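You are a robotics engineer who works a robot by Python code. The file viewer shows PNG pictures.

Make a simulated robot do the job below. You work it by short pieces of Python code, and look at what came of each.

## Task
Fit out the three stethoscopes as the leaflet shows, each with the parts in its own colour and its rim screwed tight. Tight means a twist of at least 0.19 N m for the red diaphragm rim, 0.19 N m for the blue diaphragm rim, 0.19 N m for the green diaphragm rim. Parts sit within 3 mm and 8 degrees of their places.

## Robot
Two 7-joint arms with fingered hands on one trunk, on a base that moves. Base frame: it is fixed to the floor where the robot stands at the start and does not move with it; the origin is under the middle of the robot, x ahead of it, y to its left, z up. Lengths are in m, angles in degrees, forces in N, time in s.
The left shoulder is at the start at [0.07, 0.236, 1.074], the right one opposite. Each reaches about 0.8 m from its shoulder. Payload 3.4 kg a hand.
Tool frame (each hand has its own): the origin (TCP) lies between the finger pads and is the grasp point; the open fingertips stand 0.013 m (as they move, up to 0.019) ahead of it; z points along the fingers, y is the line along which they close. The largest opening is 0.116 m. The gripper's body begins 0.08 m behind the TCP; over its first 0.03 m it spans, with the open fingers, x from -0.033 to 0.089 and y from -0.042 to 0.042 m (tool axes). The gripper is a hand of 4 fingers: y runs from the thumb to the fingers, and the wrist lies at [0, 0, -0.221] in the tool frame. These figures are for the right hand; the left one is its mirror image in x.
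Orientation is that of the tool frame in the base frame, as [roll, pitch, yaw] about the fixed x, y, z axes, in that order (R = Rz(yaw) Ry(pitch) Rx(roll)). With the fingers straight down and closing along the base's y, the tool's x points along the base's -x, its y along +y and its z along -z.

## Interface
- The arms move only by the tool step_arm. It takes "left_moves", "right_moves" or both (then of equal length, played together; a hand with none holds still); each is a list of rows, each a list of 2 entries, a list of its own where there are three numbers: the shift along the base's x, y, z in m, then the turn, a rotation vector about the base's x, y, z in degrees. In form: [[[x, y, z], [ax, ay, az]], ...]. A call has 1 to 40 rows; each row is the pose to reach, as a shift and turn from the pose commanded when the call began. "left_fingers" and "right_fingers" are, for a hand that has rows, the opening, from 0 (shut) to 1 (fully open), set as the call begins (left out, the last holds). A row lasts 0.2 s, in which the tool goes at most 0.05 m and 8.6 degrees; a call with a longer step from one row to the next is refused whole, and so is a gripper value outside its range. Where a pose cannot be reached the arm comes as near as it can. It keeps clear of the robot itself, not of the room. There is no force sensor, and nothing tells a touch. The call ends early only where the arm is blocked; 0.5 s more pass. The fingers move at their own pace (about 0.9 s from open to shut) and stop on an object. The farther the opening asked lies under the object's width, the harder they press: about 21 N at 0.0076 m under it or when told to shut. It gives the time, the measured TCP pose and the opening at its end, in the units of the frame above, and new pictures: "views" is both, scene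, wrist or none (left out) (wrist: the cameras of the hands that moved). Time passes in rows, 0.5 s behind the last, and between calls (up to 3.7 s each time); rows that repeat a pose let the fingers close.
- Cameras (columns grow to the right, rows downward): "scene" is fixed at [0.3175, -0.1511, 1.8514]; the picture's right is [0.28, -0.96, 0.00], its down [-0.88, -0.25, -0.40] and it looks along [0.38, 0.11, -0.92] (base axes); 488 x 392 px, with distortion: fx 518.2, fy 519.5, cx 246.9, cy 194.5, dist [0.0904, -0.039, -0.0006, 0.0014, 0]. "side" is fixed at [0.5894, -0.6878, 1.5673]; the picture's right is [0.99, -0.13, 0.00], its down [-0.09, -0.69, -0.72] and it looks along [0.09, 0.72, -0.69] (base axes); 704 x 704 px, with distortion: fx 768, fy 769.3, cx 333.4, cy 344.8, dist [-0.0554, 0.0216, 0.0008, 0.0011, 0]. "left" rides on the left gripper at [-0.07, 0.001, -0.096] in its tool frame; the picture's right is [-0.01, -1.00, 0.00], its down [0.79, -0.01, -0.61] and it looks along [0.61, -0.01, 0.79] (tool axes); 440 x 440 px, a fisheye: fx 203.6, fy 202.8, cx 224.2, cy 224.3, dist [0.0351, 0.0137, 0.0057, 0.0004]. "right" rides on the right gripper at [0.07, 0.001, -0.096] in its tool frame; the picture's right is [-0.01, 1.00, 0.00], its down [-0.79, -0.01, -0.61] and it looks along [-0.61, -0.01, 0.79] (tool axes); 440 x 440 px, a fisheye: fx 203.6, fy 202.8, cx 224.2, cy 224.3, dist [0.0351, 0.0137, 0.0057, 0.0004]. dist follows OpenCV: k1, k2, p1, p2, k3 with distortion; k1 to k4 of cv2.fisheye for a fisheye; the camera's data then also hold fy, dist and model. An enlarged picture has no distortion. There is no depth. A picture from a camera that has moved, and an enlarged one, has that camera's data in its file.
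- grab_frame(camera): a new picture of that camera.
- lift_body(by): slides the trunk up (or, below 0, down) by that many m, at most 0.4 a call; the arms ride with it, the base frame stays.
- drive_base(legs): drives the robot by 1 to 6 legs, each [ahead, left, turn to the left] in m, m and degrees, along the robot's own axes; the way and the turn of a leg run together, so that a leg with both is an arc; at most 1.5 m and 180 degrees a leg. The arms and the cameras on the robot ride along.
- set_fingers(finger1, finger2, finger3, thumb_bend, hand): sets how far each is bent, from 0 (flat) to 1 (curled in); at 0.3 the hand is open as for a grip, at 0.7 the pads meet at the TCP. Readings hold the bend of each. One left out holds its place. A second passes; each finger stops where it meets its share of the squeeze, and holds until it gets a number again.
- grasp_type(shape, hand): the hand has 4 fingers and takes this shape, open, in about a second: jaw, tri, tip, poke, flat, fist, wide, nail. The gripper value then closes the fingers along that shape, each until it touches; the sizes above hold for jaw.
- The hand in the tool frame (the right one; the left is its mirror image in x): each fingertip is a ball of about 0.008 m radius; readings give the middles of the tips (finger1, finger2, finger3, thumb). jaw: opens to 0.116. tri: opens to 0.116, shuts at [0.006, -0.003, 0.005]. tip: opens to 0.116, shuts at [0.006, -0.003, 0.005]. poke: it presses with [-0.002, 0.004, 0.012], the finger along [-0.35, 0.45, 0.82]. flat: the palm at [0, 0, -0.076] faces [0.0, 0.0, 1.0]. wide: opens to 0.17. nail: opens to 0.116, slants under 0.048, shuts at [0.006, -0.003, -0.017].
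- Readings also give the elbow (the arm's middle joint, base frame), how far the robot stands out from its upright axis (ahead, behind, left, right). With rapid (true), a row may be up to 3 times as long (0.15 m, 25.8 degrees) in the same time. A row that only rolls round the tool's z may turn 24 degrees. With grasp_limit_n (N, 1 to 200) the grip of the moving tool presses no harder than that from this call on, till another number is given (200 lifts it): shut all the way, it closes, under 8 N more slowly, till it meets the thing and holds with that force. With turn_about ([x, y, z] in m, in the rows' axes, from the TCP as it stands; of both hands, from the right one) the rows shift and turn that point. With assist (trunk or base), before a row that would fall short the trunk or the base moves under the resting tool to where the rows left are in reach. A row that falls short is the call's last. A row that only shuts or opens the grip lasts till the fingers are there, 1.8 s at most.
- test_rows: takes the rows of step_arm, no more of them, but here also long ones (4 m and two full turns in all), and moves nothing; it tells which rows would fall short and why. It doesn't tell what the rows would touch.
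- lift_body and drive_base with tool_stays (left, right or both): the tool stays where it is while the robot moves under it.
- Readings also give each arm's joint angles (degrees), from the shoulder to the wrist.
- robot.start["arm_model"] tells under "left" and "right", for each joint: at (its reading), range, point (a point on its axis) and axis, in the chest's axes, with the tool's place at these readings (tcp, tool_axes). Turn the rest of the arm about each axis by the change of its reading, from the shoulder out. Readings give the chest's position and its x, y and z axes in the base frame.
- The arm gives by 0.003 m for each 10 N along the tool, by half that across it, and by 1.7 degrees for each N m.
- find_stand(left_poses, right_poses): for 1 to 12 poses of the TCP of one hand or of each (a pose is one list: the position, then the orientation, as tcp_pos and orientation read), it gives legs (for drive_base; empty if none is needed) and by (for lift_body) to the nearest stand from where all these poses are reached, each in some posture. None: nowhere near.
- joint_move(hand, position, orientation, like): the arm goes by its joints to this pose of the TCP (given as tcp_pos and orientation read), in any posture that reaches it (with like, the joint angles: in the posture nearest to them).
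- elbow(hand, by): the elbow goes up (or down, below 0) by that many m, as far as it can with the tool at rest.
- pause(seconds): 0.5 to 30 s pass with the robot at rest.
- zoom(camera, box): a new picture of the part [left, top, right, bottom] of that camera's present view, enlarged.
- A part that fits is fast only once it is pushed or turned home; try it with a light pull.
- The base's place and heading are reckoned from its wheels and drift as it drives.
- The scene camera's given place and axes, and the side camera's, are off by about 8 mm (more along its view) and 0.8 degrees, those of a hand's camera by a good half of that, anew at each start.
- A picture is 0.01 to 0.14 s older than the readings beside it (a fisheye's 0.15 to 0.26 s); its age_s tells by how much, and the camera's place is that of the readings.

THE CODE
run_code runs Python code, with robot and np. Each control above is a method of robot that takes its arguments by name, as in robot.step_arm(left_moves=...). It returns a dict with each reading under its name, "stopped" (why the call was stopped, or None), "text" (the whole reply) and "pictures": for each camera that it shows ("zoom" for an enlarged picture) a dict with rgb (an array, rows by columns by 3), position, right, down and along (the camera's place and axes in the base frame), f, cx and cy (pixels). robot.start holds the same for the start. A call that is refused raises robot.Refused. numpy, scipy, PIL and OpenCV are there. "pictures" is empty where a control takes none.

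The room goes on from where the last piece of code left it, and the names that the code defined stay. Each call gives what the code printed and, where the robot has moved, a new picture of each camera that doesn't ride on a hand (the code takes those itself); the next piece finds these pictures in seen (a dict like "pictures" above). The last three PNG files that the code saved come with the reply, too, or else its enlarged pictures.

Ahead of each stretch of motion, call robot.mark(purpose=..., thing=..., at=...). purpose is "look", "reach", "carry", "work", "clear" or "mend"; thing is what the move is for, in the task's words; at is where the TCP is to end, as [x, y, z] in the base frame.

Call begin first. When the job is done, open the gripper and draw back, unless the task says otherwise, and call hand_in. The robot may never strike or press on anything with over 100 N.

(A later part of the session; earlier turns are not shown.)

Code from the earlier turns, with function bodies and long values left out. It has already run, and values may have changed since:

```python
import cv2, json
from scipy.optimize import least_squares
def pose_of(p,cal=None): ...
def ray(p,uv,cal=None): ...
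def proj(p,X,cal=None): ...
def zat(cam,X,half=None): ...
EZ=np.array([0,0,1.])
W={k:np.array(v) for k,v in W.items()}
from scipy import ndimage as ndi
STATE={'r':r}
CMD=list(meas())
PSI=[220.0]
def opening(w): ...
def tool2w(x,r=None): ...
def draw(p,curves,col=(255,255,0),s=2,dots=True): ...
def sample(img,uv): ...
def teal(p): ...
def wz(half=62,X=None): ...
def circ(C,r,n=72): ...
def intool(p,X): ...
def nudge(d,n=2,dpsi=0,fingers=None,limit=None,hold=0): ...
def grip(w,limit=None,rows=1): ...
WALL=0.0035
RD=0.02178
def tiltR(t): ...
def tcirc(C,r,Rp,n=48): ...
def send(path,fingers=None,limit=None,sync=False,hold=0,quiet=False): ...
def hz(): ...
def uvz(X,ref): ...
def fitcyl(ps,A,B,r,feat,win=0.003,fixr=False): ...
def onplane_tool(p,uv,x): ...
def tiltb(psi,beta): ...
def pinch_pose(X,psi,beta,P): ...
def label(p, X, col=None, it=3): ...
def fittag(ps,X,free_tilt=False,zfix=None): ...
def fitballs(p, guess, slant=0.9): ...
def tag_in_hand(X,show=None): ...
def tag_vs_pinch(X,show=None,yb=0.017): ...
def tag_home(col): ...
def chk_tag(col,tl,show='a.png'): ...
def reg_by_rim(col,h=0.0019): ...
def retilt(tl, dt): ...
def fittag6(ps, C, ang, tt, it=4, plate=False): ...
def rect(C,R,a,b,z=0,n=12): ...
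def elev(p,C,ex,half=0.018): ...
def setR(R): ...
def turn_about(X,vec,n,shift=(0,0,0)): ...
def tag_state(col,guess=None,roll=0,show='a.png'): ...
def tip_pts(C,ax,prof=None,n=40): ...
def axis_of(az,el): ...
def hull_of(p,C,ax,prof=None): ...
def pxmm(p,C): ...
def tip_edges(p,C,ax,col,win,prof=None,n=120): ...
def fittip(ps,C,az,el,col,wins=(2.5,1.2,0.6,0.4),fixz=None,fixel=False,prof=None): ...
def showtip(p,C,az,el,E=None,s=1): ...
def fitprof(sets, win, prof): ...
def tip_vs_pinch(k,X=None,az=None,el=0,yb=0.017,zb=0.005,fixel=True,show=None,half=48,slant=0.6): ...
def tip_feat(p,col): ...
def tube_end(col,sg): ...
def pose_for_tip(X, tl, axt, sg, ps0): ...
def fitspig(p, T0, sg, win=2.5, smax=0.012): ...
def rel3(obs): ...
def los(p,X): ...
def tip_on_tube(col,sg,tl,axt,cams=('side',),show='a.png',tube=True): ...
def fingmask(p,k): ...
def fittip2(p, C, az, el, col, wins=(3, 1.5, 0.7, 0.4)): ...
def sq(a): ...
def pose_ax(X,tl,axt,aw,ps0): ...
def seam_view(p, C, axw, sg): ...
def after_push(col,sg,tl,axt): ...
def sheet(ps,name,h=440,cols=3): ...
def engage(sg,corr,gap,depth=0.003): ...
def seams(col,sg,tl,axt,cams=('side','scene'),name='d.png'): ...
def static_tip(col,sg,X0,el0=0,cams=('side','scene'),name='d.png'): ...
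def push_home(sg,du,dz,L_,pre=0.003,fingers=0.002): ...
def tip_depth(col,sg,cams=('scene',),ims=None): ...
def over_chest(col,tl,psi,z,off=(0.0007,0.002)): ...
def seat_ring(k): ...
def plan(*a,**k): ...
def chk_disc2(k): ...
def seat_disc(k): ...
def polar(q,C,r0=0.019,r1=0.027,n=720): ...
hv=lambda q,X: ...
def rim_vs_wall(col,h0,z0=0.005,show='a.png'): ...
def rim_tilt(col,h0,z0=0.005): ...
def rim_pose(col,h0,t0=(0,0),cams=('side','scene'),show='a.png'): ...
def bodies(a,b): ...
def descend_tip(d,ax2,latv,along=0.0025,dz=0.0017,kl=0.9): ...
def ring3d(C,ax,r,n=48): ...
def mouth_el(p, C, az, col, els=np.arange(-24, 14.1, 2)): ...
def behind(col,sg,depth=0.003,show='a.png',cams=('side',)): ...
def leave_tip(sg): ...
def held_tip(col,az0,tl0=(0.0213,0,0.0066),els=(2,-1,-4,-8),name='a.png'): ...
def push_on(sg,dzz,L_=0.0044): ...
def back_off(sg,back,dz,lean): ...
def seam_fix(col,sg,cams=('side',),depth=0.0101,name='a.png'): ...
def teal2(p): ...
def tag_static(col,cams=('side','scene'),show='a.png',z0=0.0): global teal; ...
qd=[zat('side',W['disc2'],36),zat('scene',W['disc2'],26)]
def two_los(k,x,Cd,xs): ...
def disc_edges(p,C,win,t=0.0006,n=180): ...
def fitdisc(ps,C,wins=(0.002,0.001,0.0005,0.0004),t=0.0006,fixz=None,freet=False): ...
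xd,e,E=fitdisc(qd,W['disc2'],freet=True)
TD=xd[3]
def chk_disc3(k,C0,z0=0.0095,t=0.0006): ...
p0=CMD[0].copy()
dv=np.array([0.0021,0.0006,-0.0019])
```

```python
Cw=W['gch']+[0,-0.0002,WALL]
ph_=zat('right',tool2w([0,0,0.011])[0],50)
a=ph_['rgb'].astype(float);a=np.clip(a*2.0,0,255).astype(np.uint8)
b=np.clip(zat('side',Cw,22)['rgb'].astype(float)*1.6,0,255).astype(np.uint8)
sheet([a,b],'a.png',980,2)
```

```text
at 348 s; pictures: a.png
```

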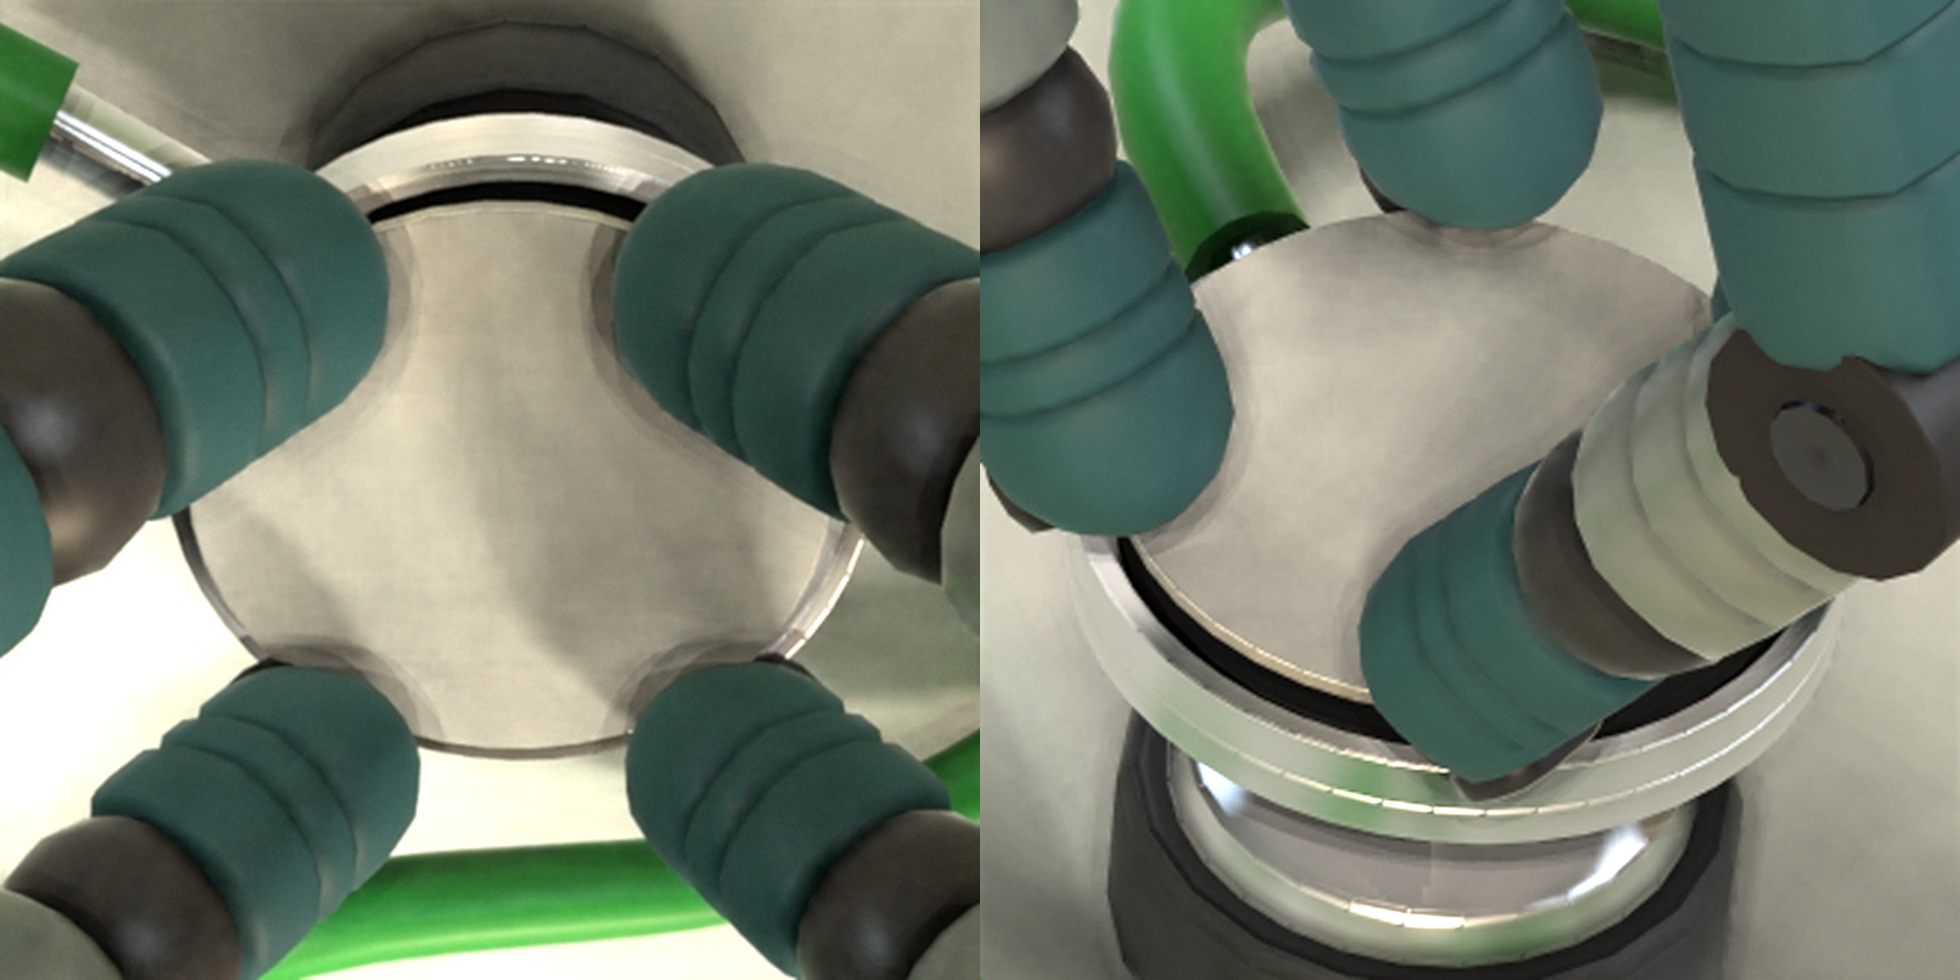

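```python
p0=CMD[0].copy();dv=np.array([0.00015,-0.0009,0.0001])
send([(p0+dv,PSI[0])]*2)
p,x,qs,xs=chk_disc3('gch',np.array([0,-0.0002,0.0063]),t=0.001)
ph_=zat('right',tool2w([0,0,0.011])[0],50)
a=np.clip(ph_['rgb'].astype(float)*2.0,0,255).astype(np.uint8)
b=np.clip(zat('side',Cw,22)['rgb'].astype(float)*1.6,0,255).astype(np.uint8)
sheet([a,b],'a.png',980,2)
```

```text
t 348.8 tcp [ 0.7849 -0.0156  0.883 ] err mm [-1.5 -2.  -0.4] rot [-0.28  0.02  0.  ] w 0.0198 q [  45.   72.  -74.   89. -104.   64.  -71.] elb [ 0.62 -0.23  1.25]
disc in tool [ 1.52 -0.    7.01] res 0.082 n 64
static: disc - dot [-1.13 -0.19  6.51] res 0.033 [62, 24]
  free thickness [-1.11 -0.19  6.62] 1.14 res 0.033
at 349 s; pictures: scene, side, a.png
```

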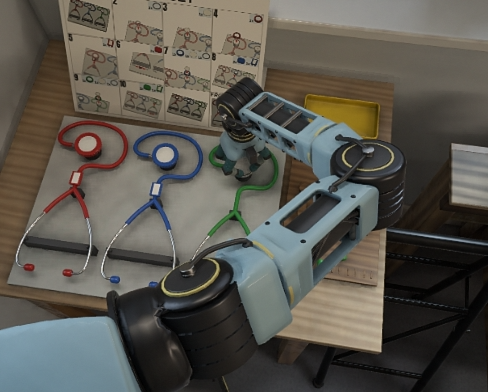

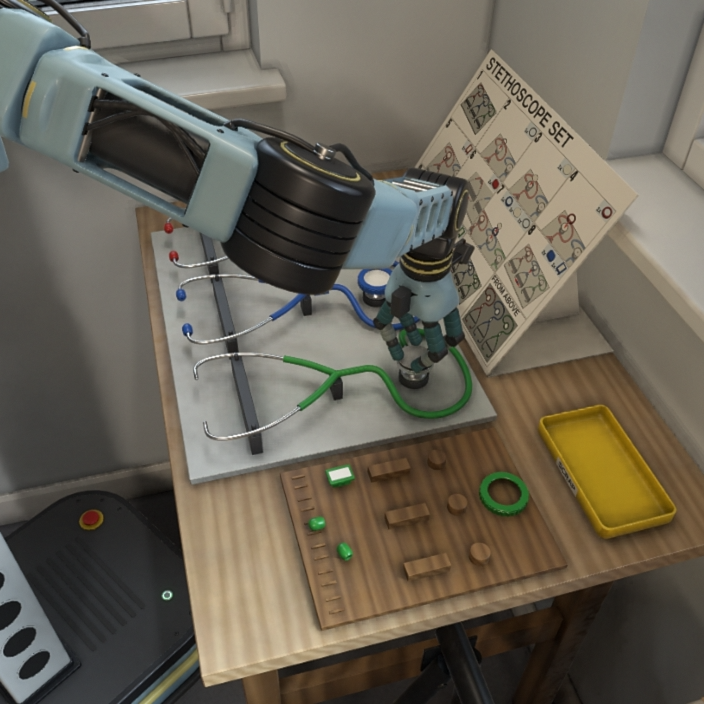

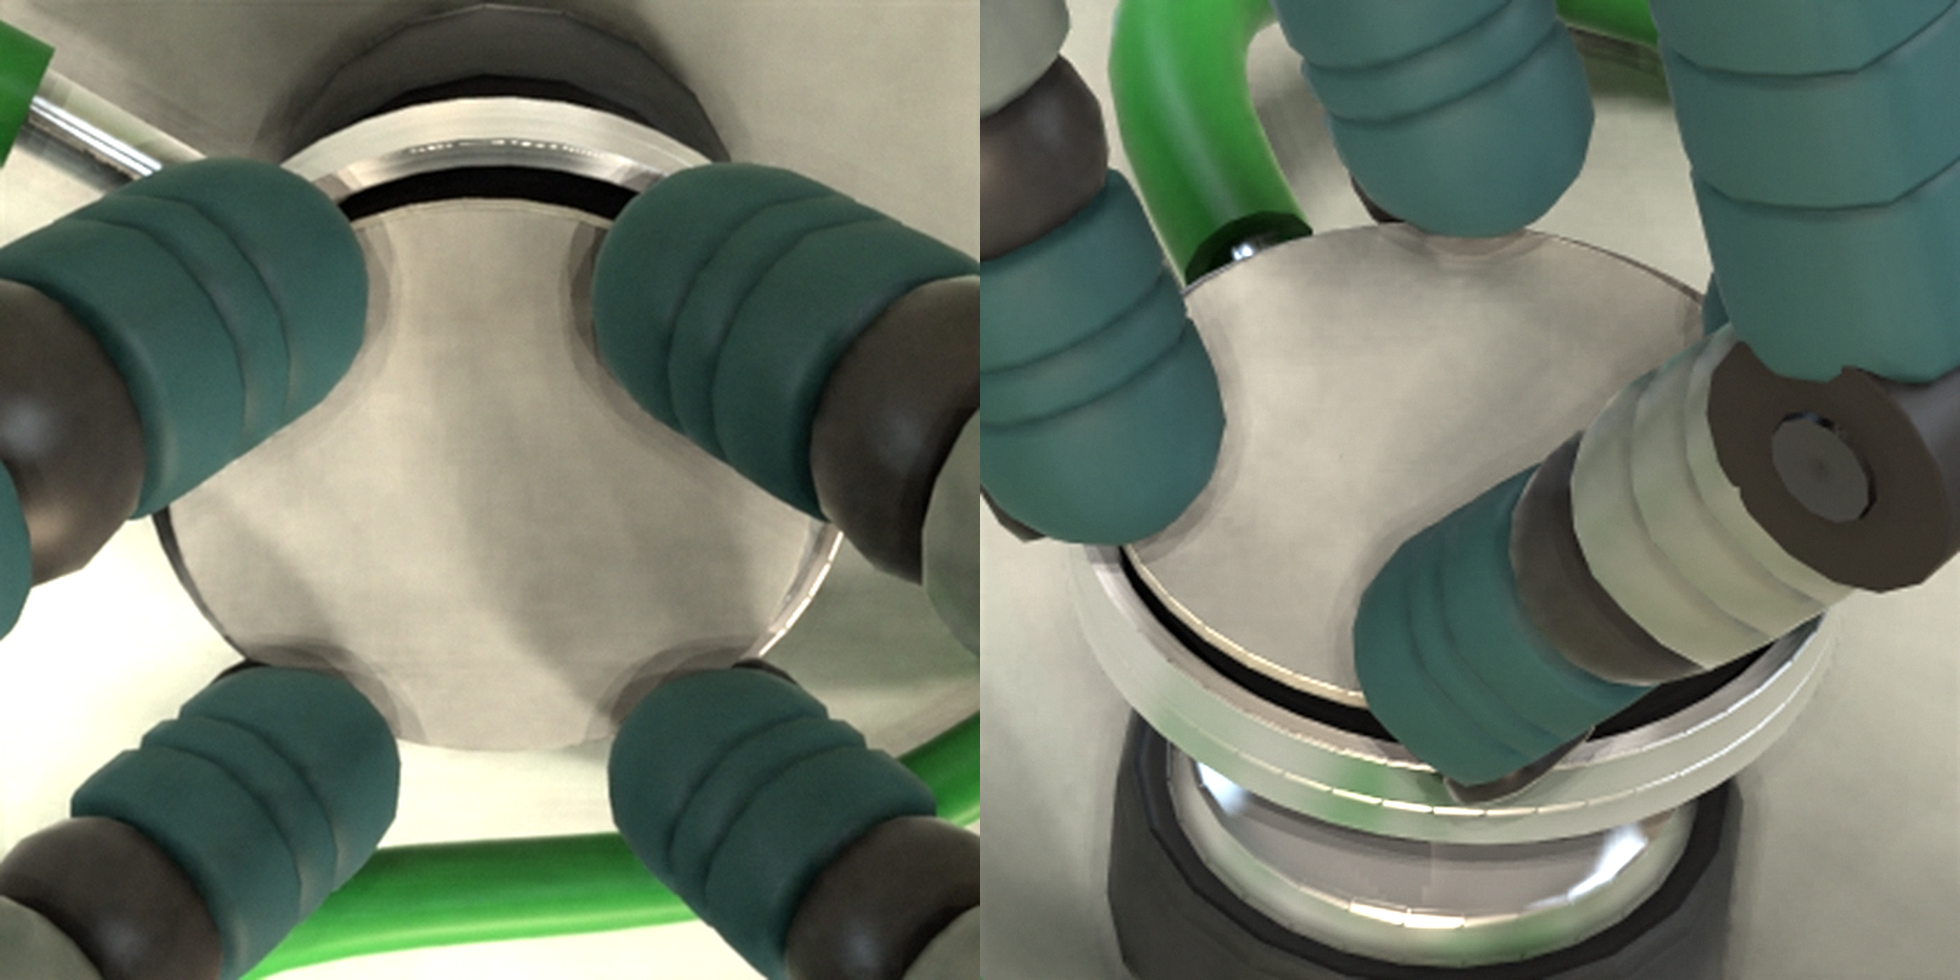

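```python
p0=CMD[0].copy();dv=np.array([0.0008,-0.0002,-0.0001])
send([(p0+dv,PSI[0])])
p,x,qs,xs=chk_disc3('gch',np.array([-0.0002,-0.0002,0.0064]),t=0.001)
ph_=zat('right',tool2w([0,0,0.011])[0],50)
a=np.clip(ph_['rgb'].astype(float)*2.0,0,255).astype(np.uint8)
b=np.clip(zat('side',Cw,22)['rgb'].astype(float)*1.6,0,255).astype(np.uint8)
sheet([a,b],'a.png',980,2)
```

```text
t 349.5 tcp [ 0.7851 -0.0158  0.8829] err mm [-2.1 -2.  -0.4] rot [-0.28  0.02  0.  ] w 0.0198 q [  45.   72.  -74.   89. -104.   64.  -71.] elb [ 0.62 -0.23  1.25]
disc in tool [ 0.06 -1.    9.86] res 0.048 n 74
static: disc - dot [ 0.2  -0.59  6.45] res 0.058 [61, 31]
  free thickness [ 0.32 -0.58  6.47] 1.23 res 0.030
at 349 s; pictures: scene, side, a.png
```

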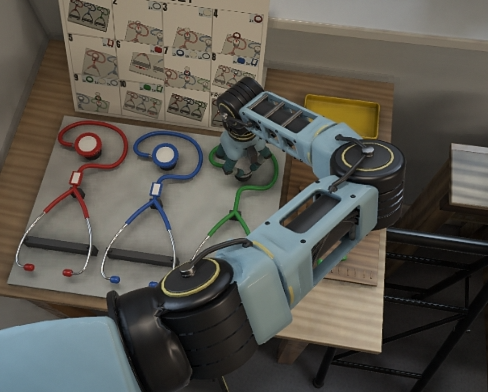

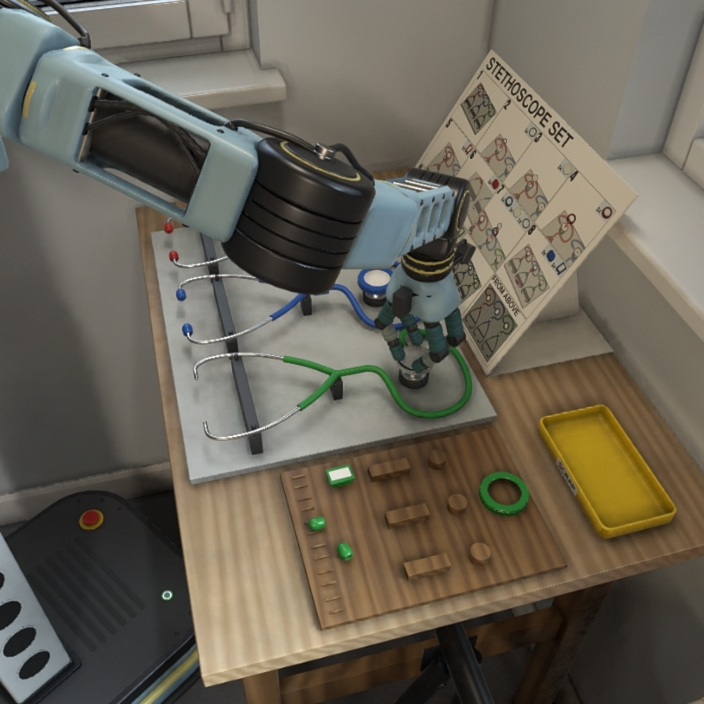

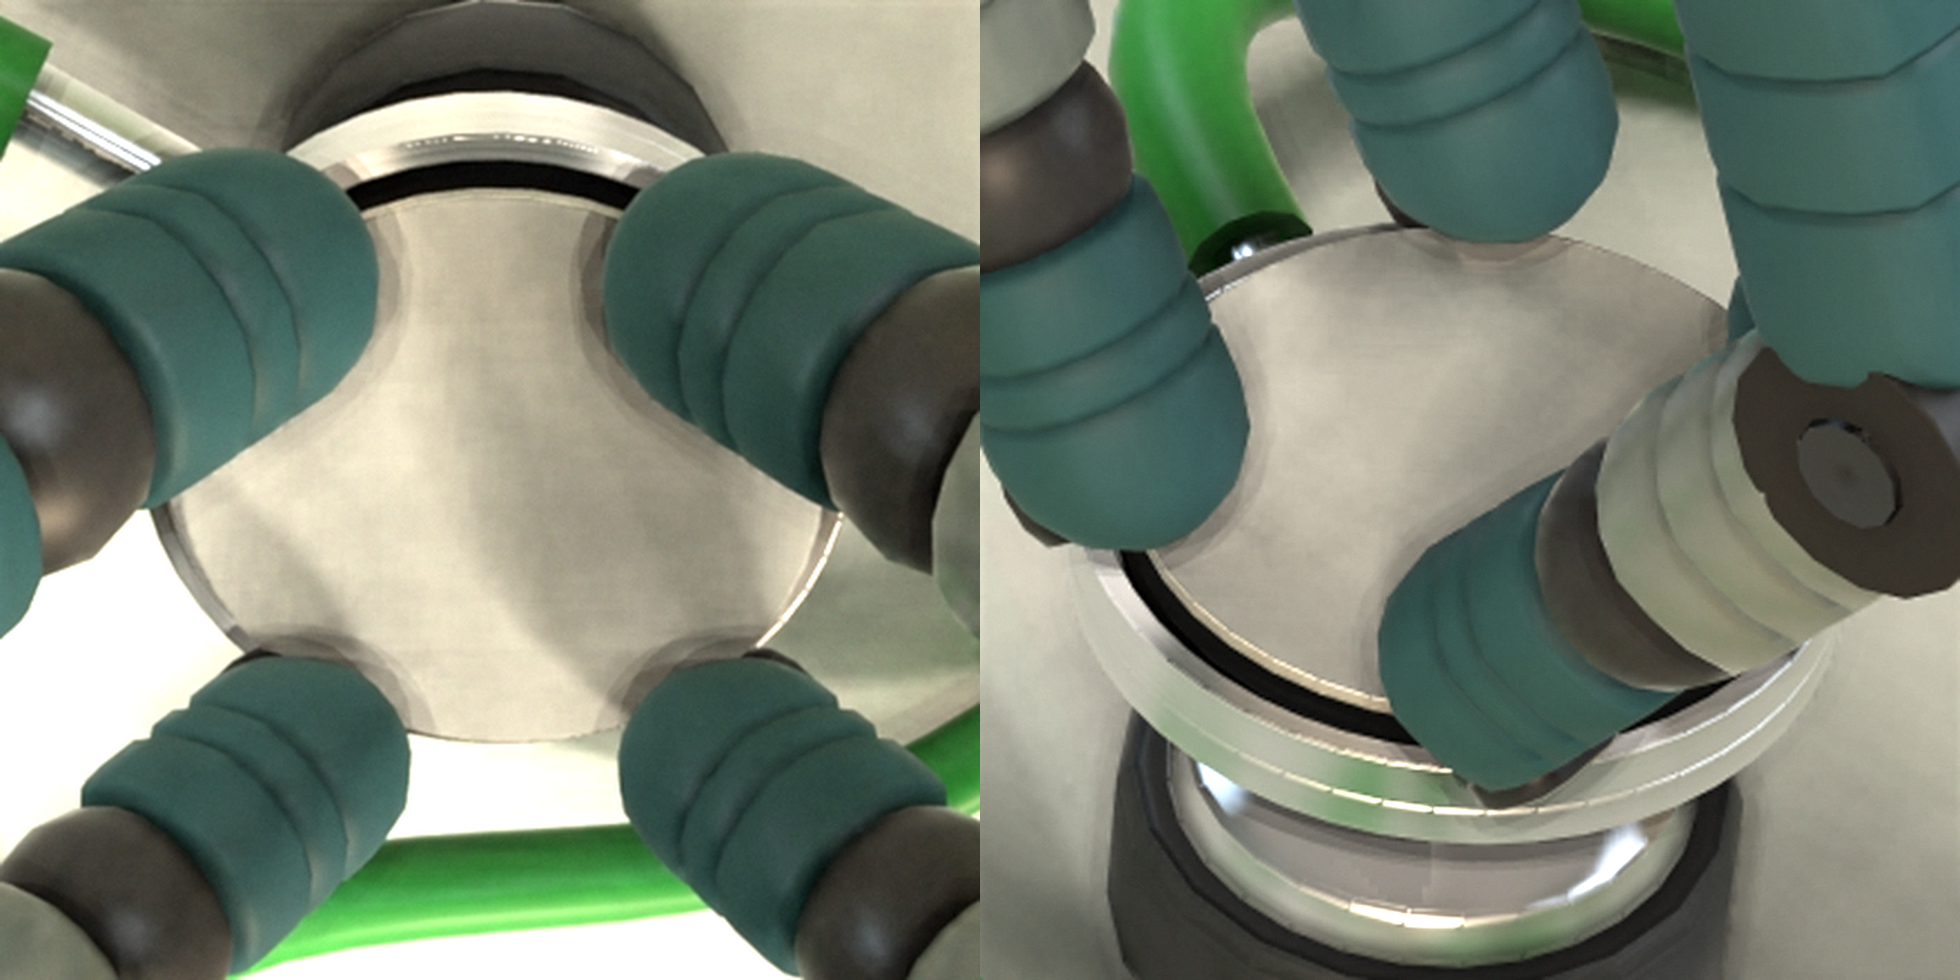

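```python
robot.mark(purpose="clear",thing="diaphragm for the green stethoscope",at=[float(v) for v in CMD[0]+[0,0,0.03]])
print(CMD[0]-W['gch'])
grip(0.047)
ph_=zat('right',tool2w([0,0,0.013])[0],50)
a=np.clip(ph_['rgb'].astype(float)*1.6,0,255).astype(np.uint8)
q3=zat('side',Cw,22);b=np.clip(q3['rgb'].astype(float)*1.4,0,255).astype(np.uint8)
sheet([a,b],'a.png',980,2)
qs=[zat('side',W['gch'],32),zat('scene',W['gch'],22)];xs,e,Es=fitdisc(qs,W['gch']+[0,-0.0002,0.003],wins=(0.0008,0.0005,0.0004),t=0.0);print('static: disc - dot',((xs[:3]-W['gch'])*1000).round(2),'res %.3f'%e,[len(a[0]) for a in Es])
```

```text
[0.0034 0.0011 0.0178]
t 350.4 tcp [ 0.7852 -0.0156  0.883 ] err mm [-2.  -1.8 -0.3] rot [-0.28  0.02  0.  ] w 0.0466 q [  45.   72.  -74.   89. -104.   64.  -71.] elb [ 0.62 -0.23  1.25]
[[ 18.8  31.    4.1]
 [-18.8  31.2   3.8]
 [-19.4 -30.8   4.6]
 [ 18.3 -31.1   4.7]] None
static: disc - dot [ 1.14 -0.31  3.16] res 0.052 [103, 98]
at 350 s; pictures: scene, side, a.png
```

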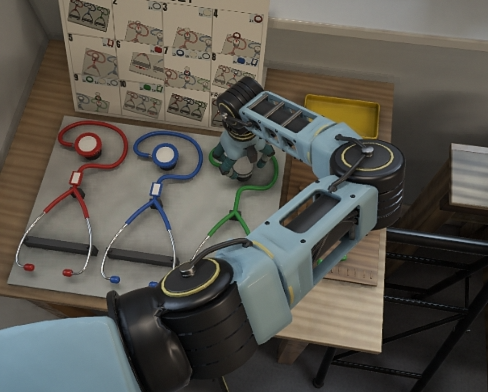

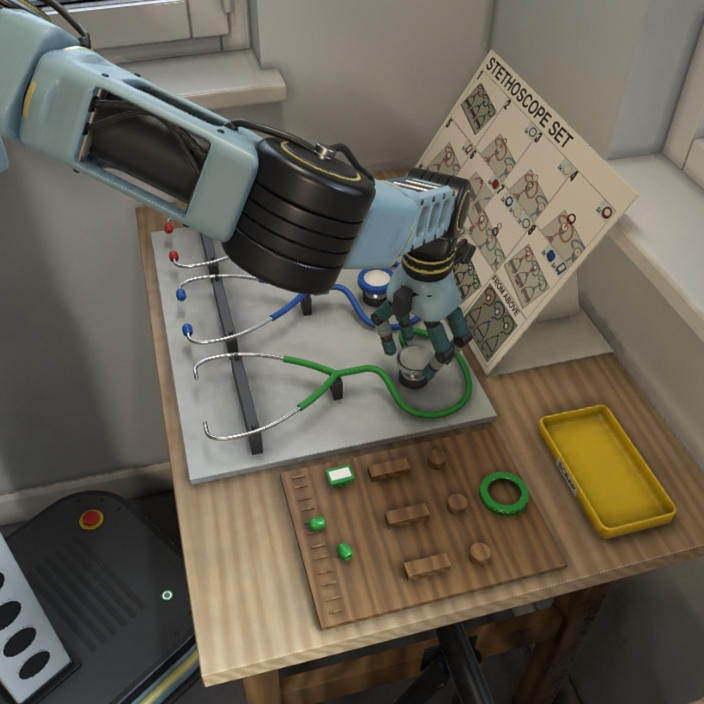

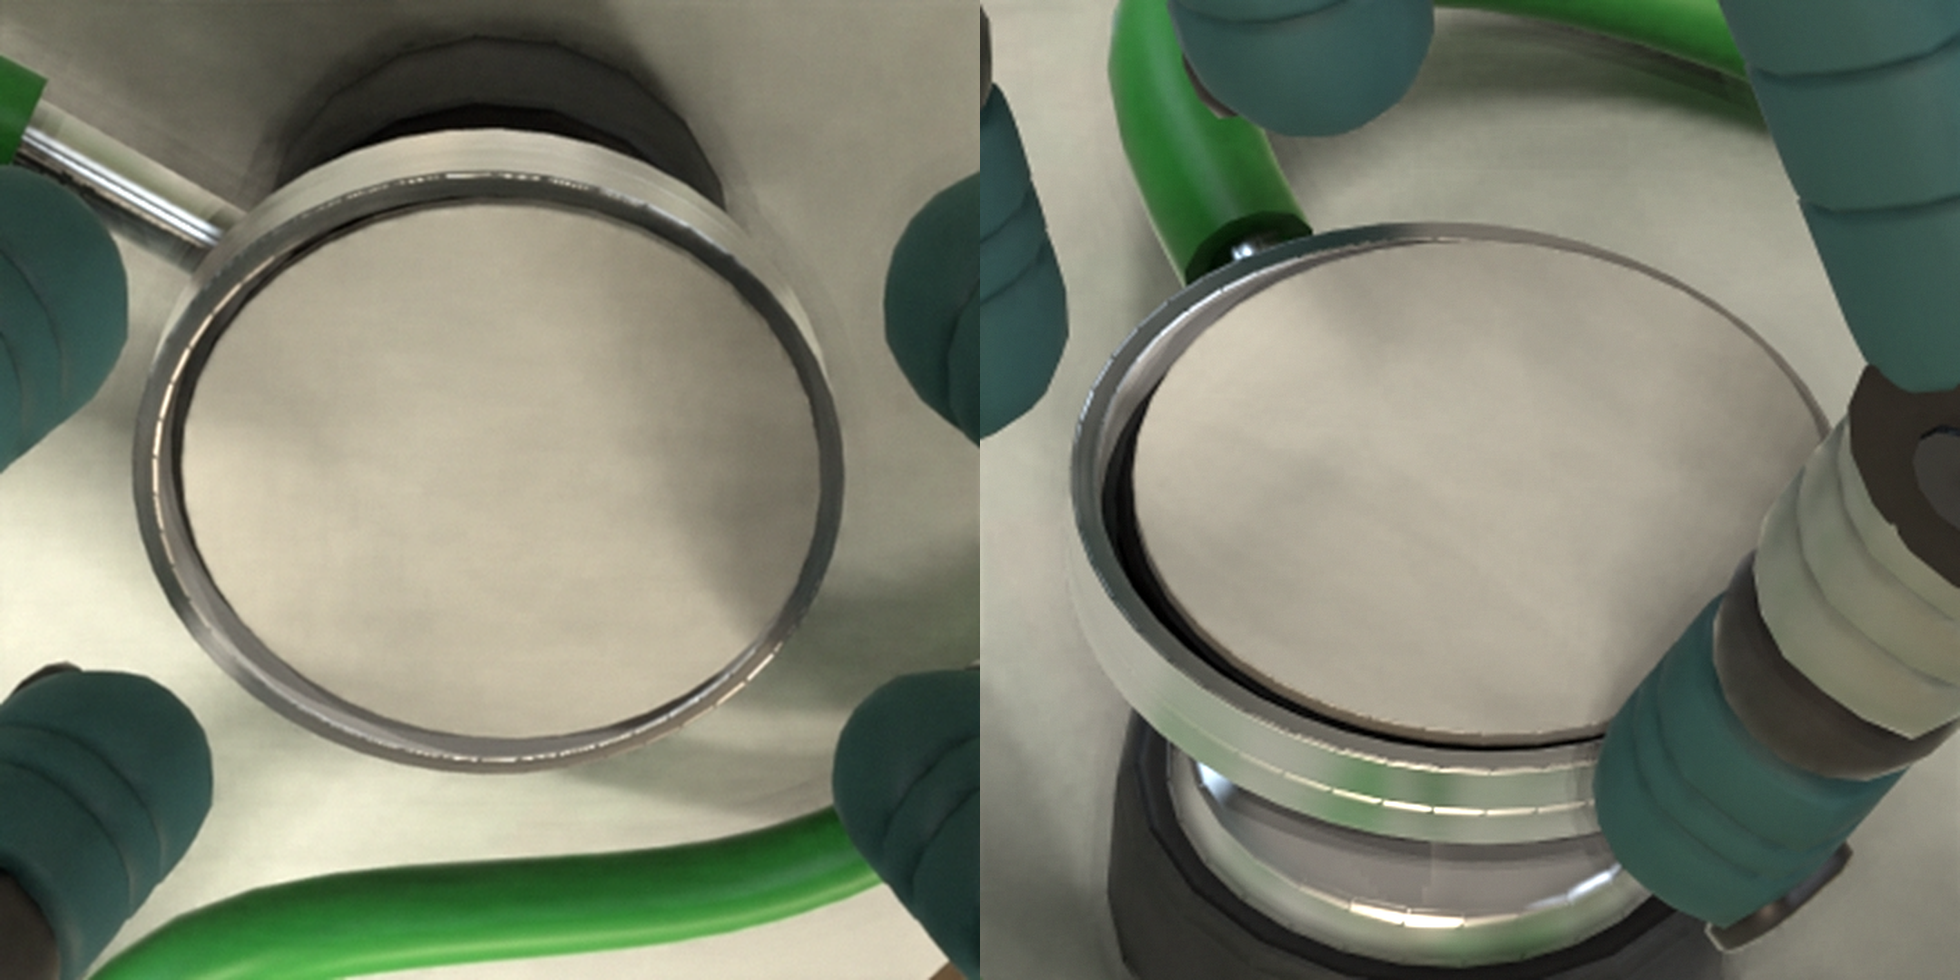

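```python
def disc_tilt(k,C0,cams=('side','scene'),hand=True):
    Cw=W[k]+[0,-0.0002,WALL];qs=[zat(c,W[k],{'side':26,'scene':18}[c]) for c in cams];x=np.r_[C0*1000,0,0]
    for w in (0.0012,0.0006,0.0004):
        R_=tiltR(x[3:]/0.38);th=np.linspace(0,2*np.pi,180,endpoint=False);N=np.c_[np.cos(th),np.sin(th),0*th]@R_.T;rs=np.arange(RD-w,RD+w,0.00002);E=[]
        for q in qs:
            uv=proj(q,(x[:3]/1000+rs[None,:,None]*N[:,None]).reshape(-1,3)).reshape(180,-1,2);g=-ndi.gaussian_filter(sample(q['rgb'].astype(float).mean(2),uv),(0.8,4),order=(0,1),mode='nearest')
            g=np.where(g>0.45*g.max(1,keepdims=True),g,0);j=np.array([next((i for i in range(1,len(r_)-1) if r_[i]>0 and r_[i]>=r_[i-1] and r_[i]>r_[i+1]),0) for r_ in g]);e=uv[np.arange(180),j]
            tm=ndi.binary_dilation(teal(q)>2.5,iterations=5).astype(float);ok=(j>1)&(sample(tm,e)<0.1)&(g.max(1)>0.3);E.append(e[ok])
        RS=[ray(q,e) for q,e in zip(qs,E)];x0=x.copy()
        def f(x):
            n=tiltR(x[3:]/0.38)[:,2];rs_=[]
            for o,d in RS:
                P_=o+d*(((x[:3]/1000-o)@n)/(d@n))[:,None];rs_.append(np.linalg.norm(P_*1000-x[:3],axis=1)-RD*1000)
            r_=np.concatenate(rs_);return np.r_[np.sign(r_)*0.1*np.sqrt(np.log1p((r_/0.1)**2)),(x-x0)*0.02]
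        s=least_squares(f,x);x=s.x
    print('disc top - wall top',(x[:3]-Cw*1000).round(2),'tilt about x,y',(x[3:]/0.38).round(2),'res %.3f'%np.median(np.abs(s.fun)))
    ims=[]
    for q,e in zip(qs,E):
        im=draw(q,[tcirc(x[:3]/1000,RD,tiltR(x[3:]/0.38))]).copy()
        for u,v in e: cv2.circle(im,(int(round(u*2+.5)),int(round(v*2+.5))),1,(255,0,255),-1)
        ims.append(im)
    sheet(ims,'a.png',900,2);return x
x=disc_tilt('gch',xs[:3])
```

```text
disc top - wall top [ 1.2  -0.16  0.71] tilt about x,y [-0.05 -2.25] res 0.037
at 350 s; pictures: a.png
```

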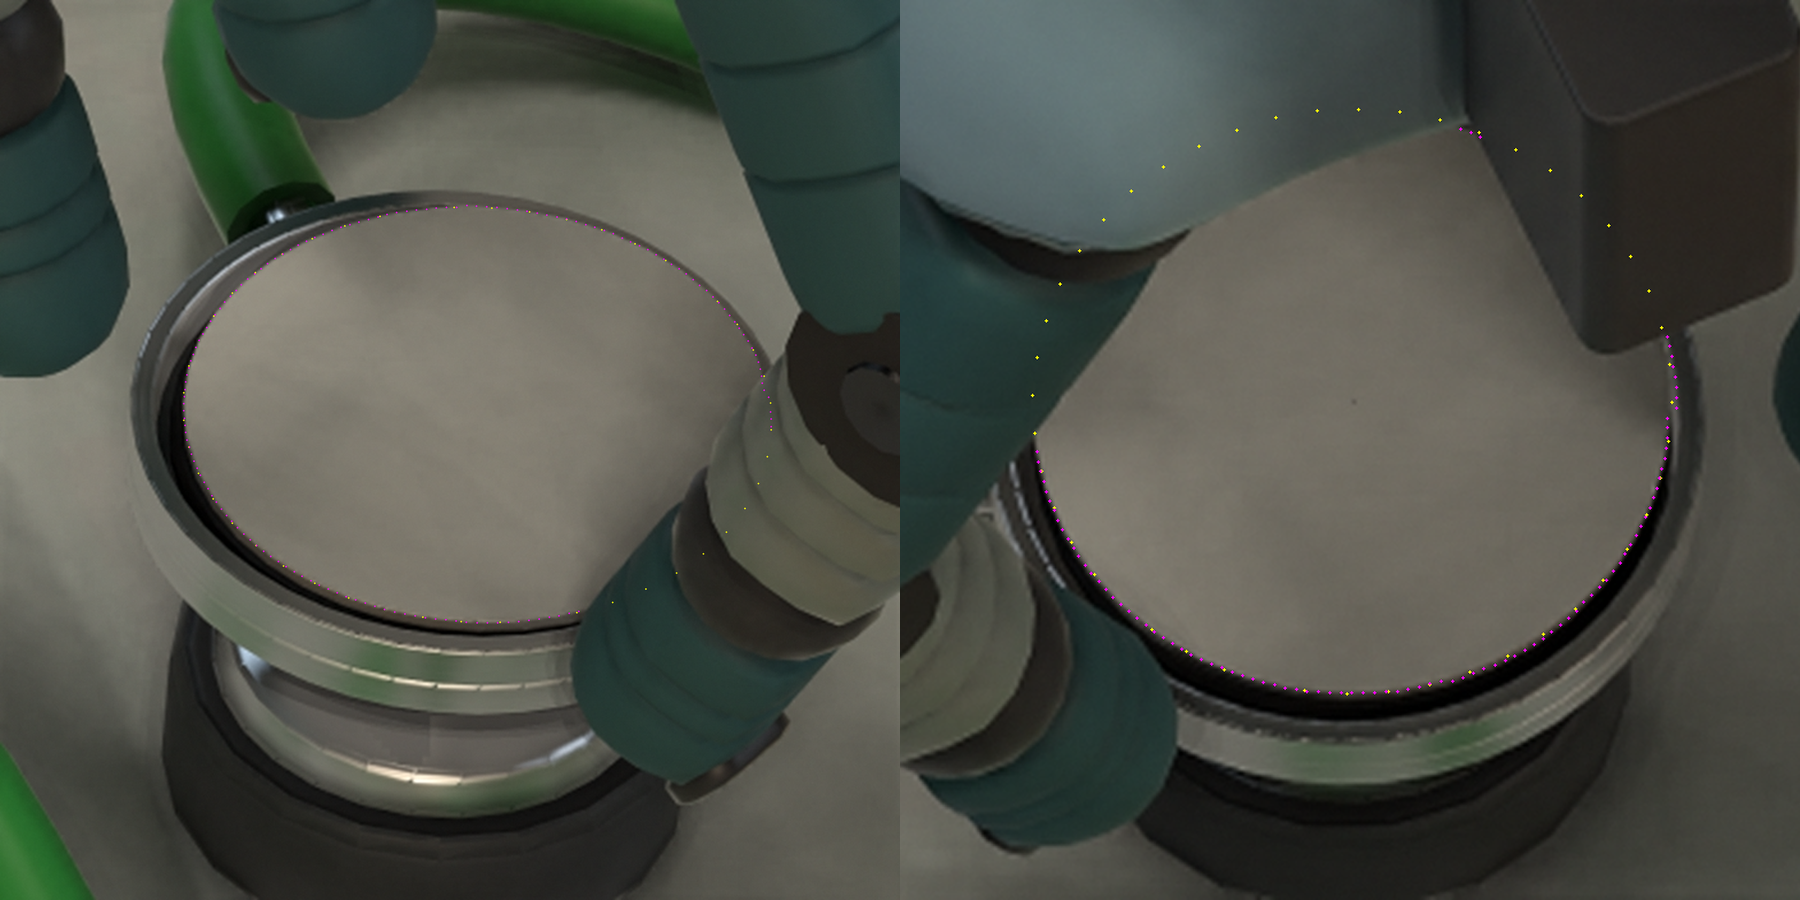

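```python
robot.mark(purpose="mend",thing="diaphragm for the green stethoscope",at=[float(v) for v in CMD[0]])
nudge([-0.0003,0.0002,-0.0004],1,fingers=opening(0.012),limit=2,hold=4)
print(np.array(STATE['r']['right_fingertips'])*1000)
ph_=zat('right',tool2w([0,0,0.013])[0],50)
a=np.clip(ph_['rgb'].astype(float)*1.6,0,255).astype(np.uint8)
q3=zat('side',Cw,22);b=np.clip(q3['rgb'].astype(float)*1.4,0,255).astype(np.uint8)
x=disc_tilt('gch',Cw+[0.0005,0,0])
sheet([a,b],'b.png',980,2)
```

```text
t 352.0 tcp [ 0.7868 -0.0156  0.8836] err mm [-0.1 -2.   0.7] rot [-0.21  0.09  0.1 ] w 0.0205 q [  45.   72.  -74.   89. -104.   63.  -72.] elb [ 0.62 -0.23  1.25]
[[ 19.1  16.9   3.7]
 [-19.4  18.9   5.3]
 [-18.3 -21.    5. ]
 [ 18.9 -18.9   5. ]]
disc top - wall top [ 0.77 -0.13  0.74] tilt about x,y [ 0.45 -2.16] res 0.026
at 353 s; pictures: scene, side, a.png, b.png
```

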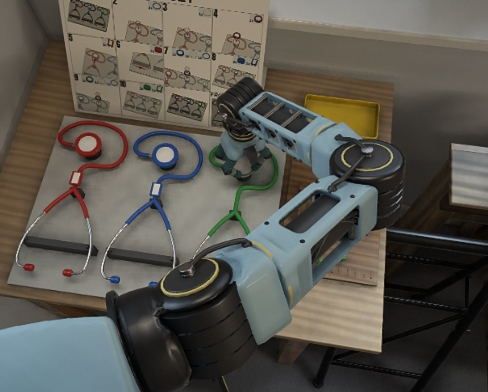

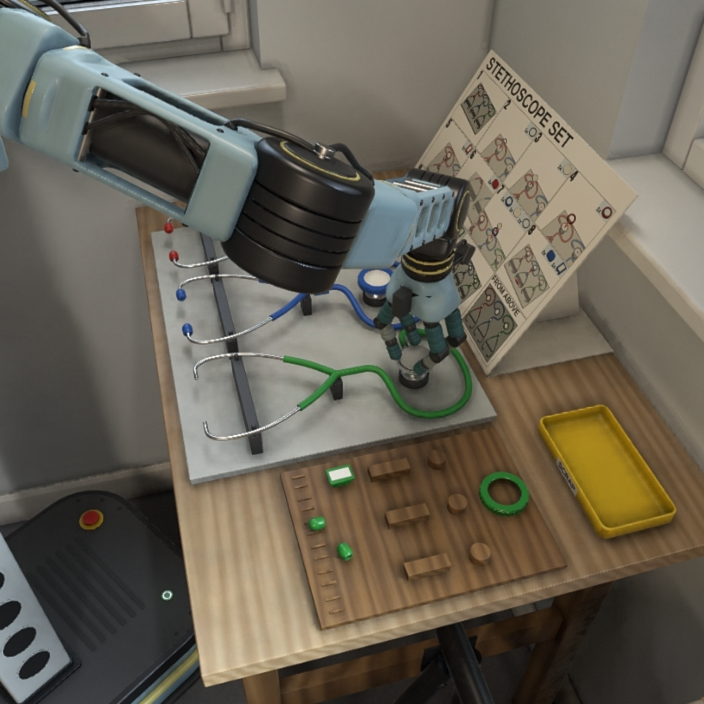

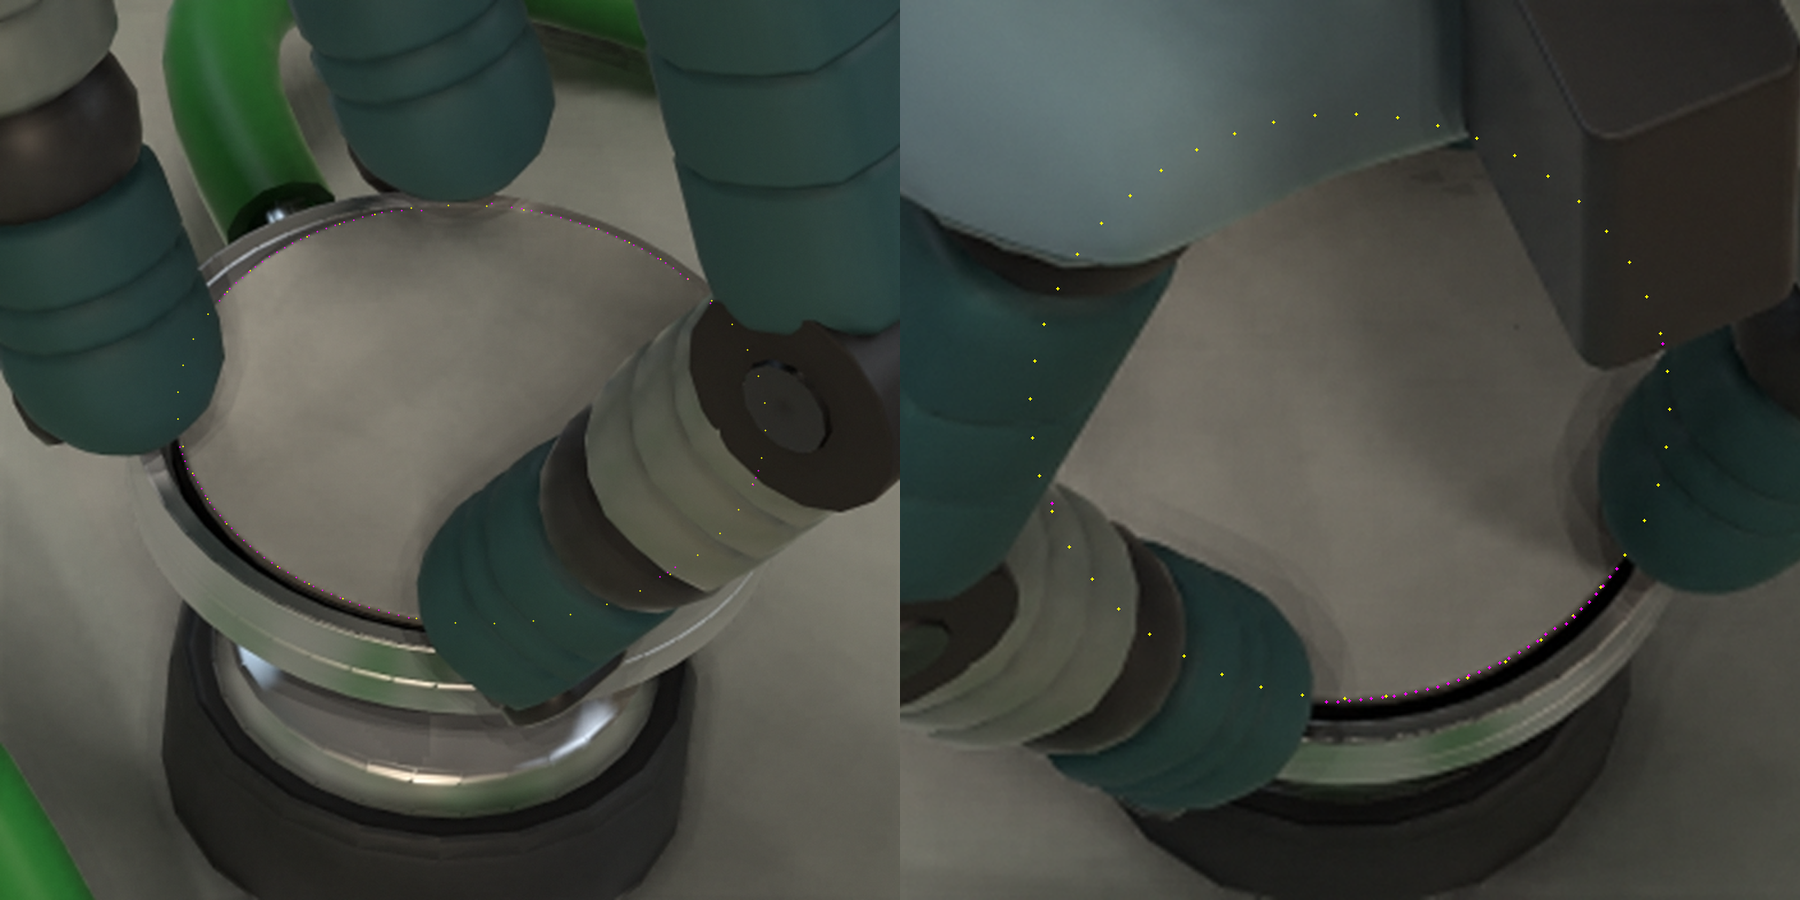

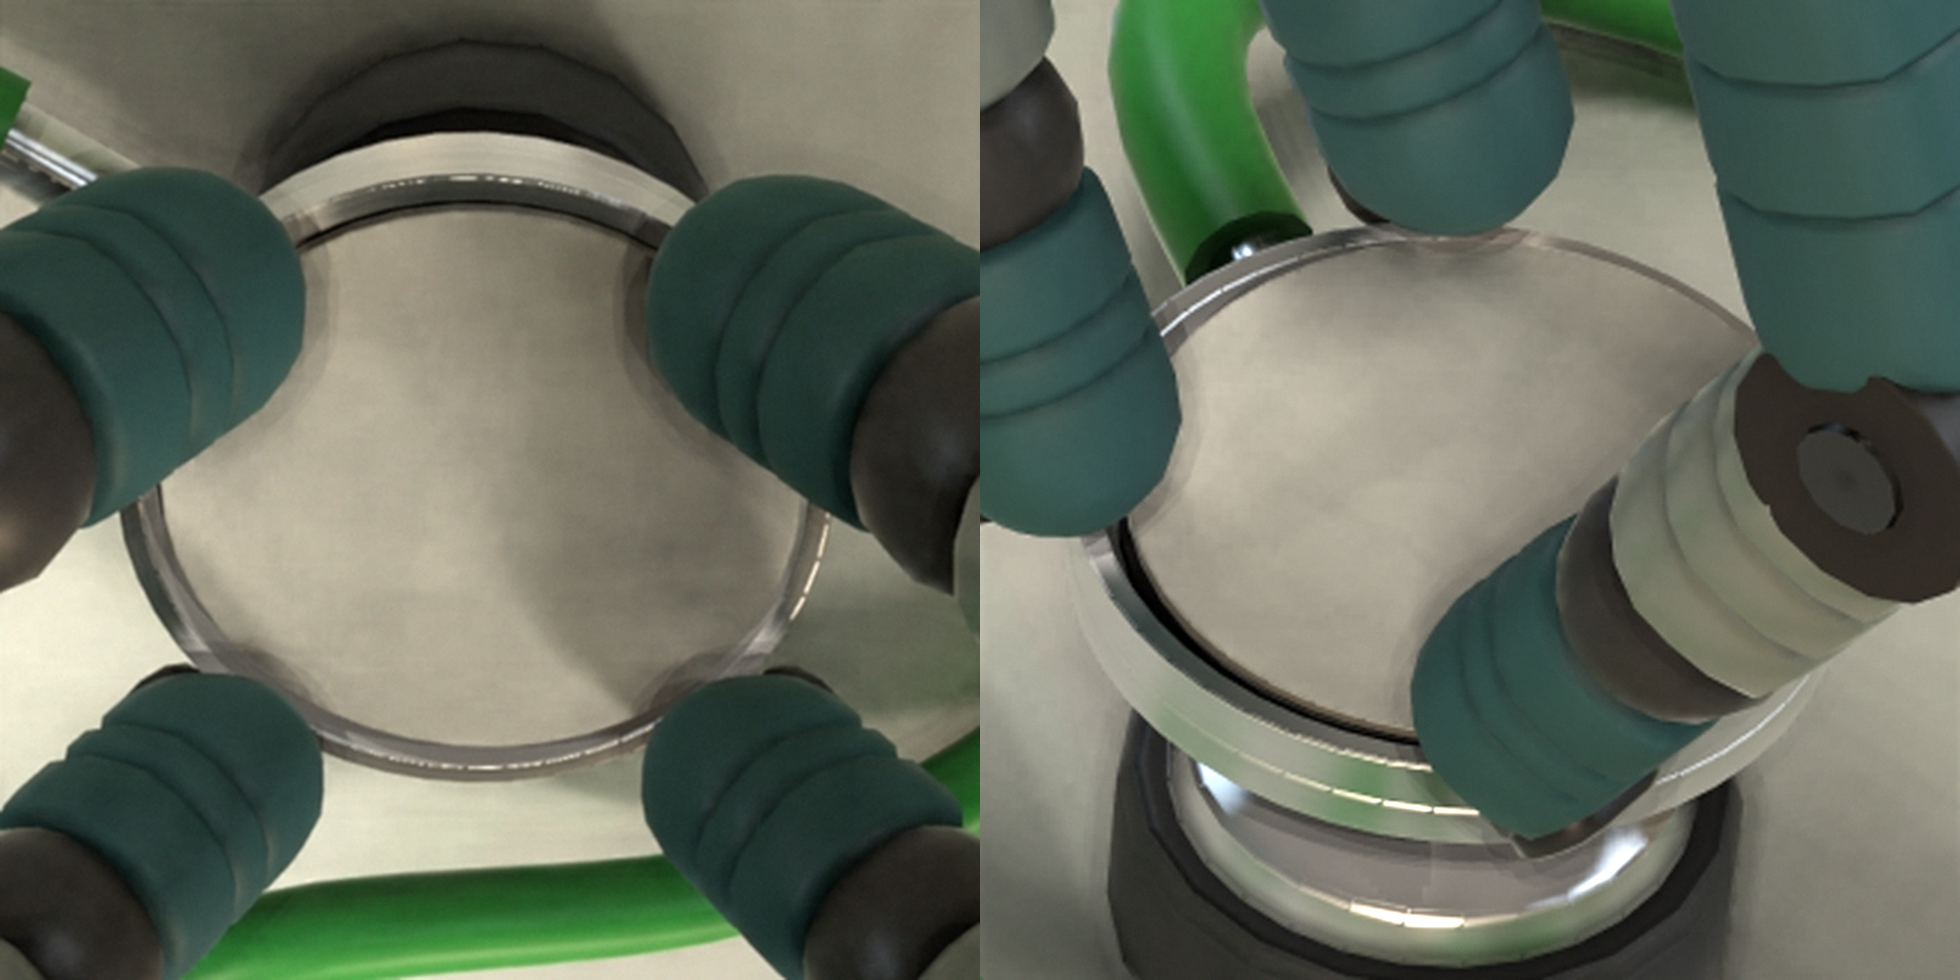

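```python
nudge([-0.0008,0.0,0.0008],1,hold=2)
print(np.array(STATE['r']['right_fingertips'])*1000)
ph_=zat('right',tool2w([0,0,0.013])[0],50)
a=np.clip(ph_['rgb'].astype(float)*1.6,0,255).astype(np.uint8)
q3=zat('side',Cw,22);b=np.clip(q3['rgb'].astype(float)*1.4,0,255).astype(np.uint8)
x=disc_tilt('gch',Cw+[0.0002,0,0])
sheet([a,b],'b.png',980,2)
```

```text
t 353.7 tcp [ 0.7867 -0.0156  0.8837] err mm [ 0.6 -2.   0. ] rot [-0.28  0.02  0.1 ] w 0.0205 q [  45.   72.  -74.   89. -104.   63.  -71.] elb [ 0.62 -0.23  1.25]
[[ 19.1  16.9   3.7]
 [-19.4  18.9   5.3]
 [-18.3 -21.    5. ]
 [ 18.9 -18.9   5. ]]
disc top - wall top [0.76 0.02 0.6 ] tilt about x,y [ 0.33 -2.4 ] res 0.028
at 354 s; pictures: scene, side, a.png, b.png
```

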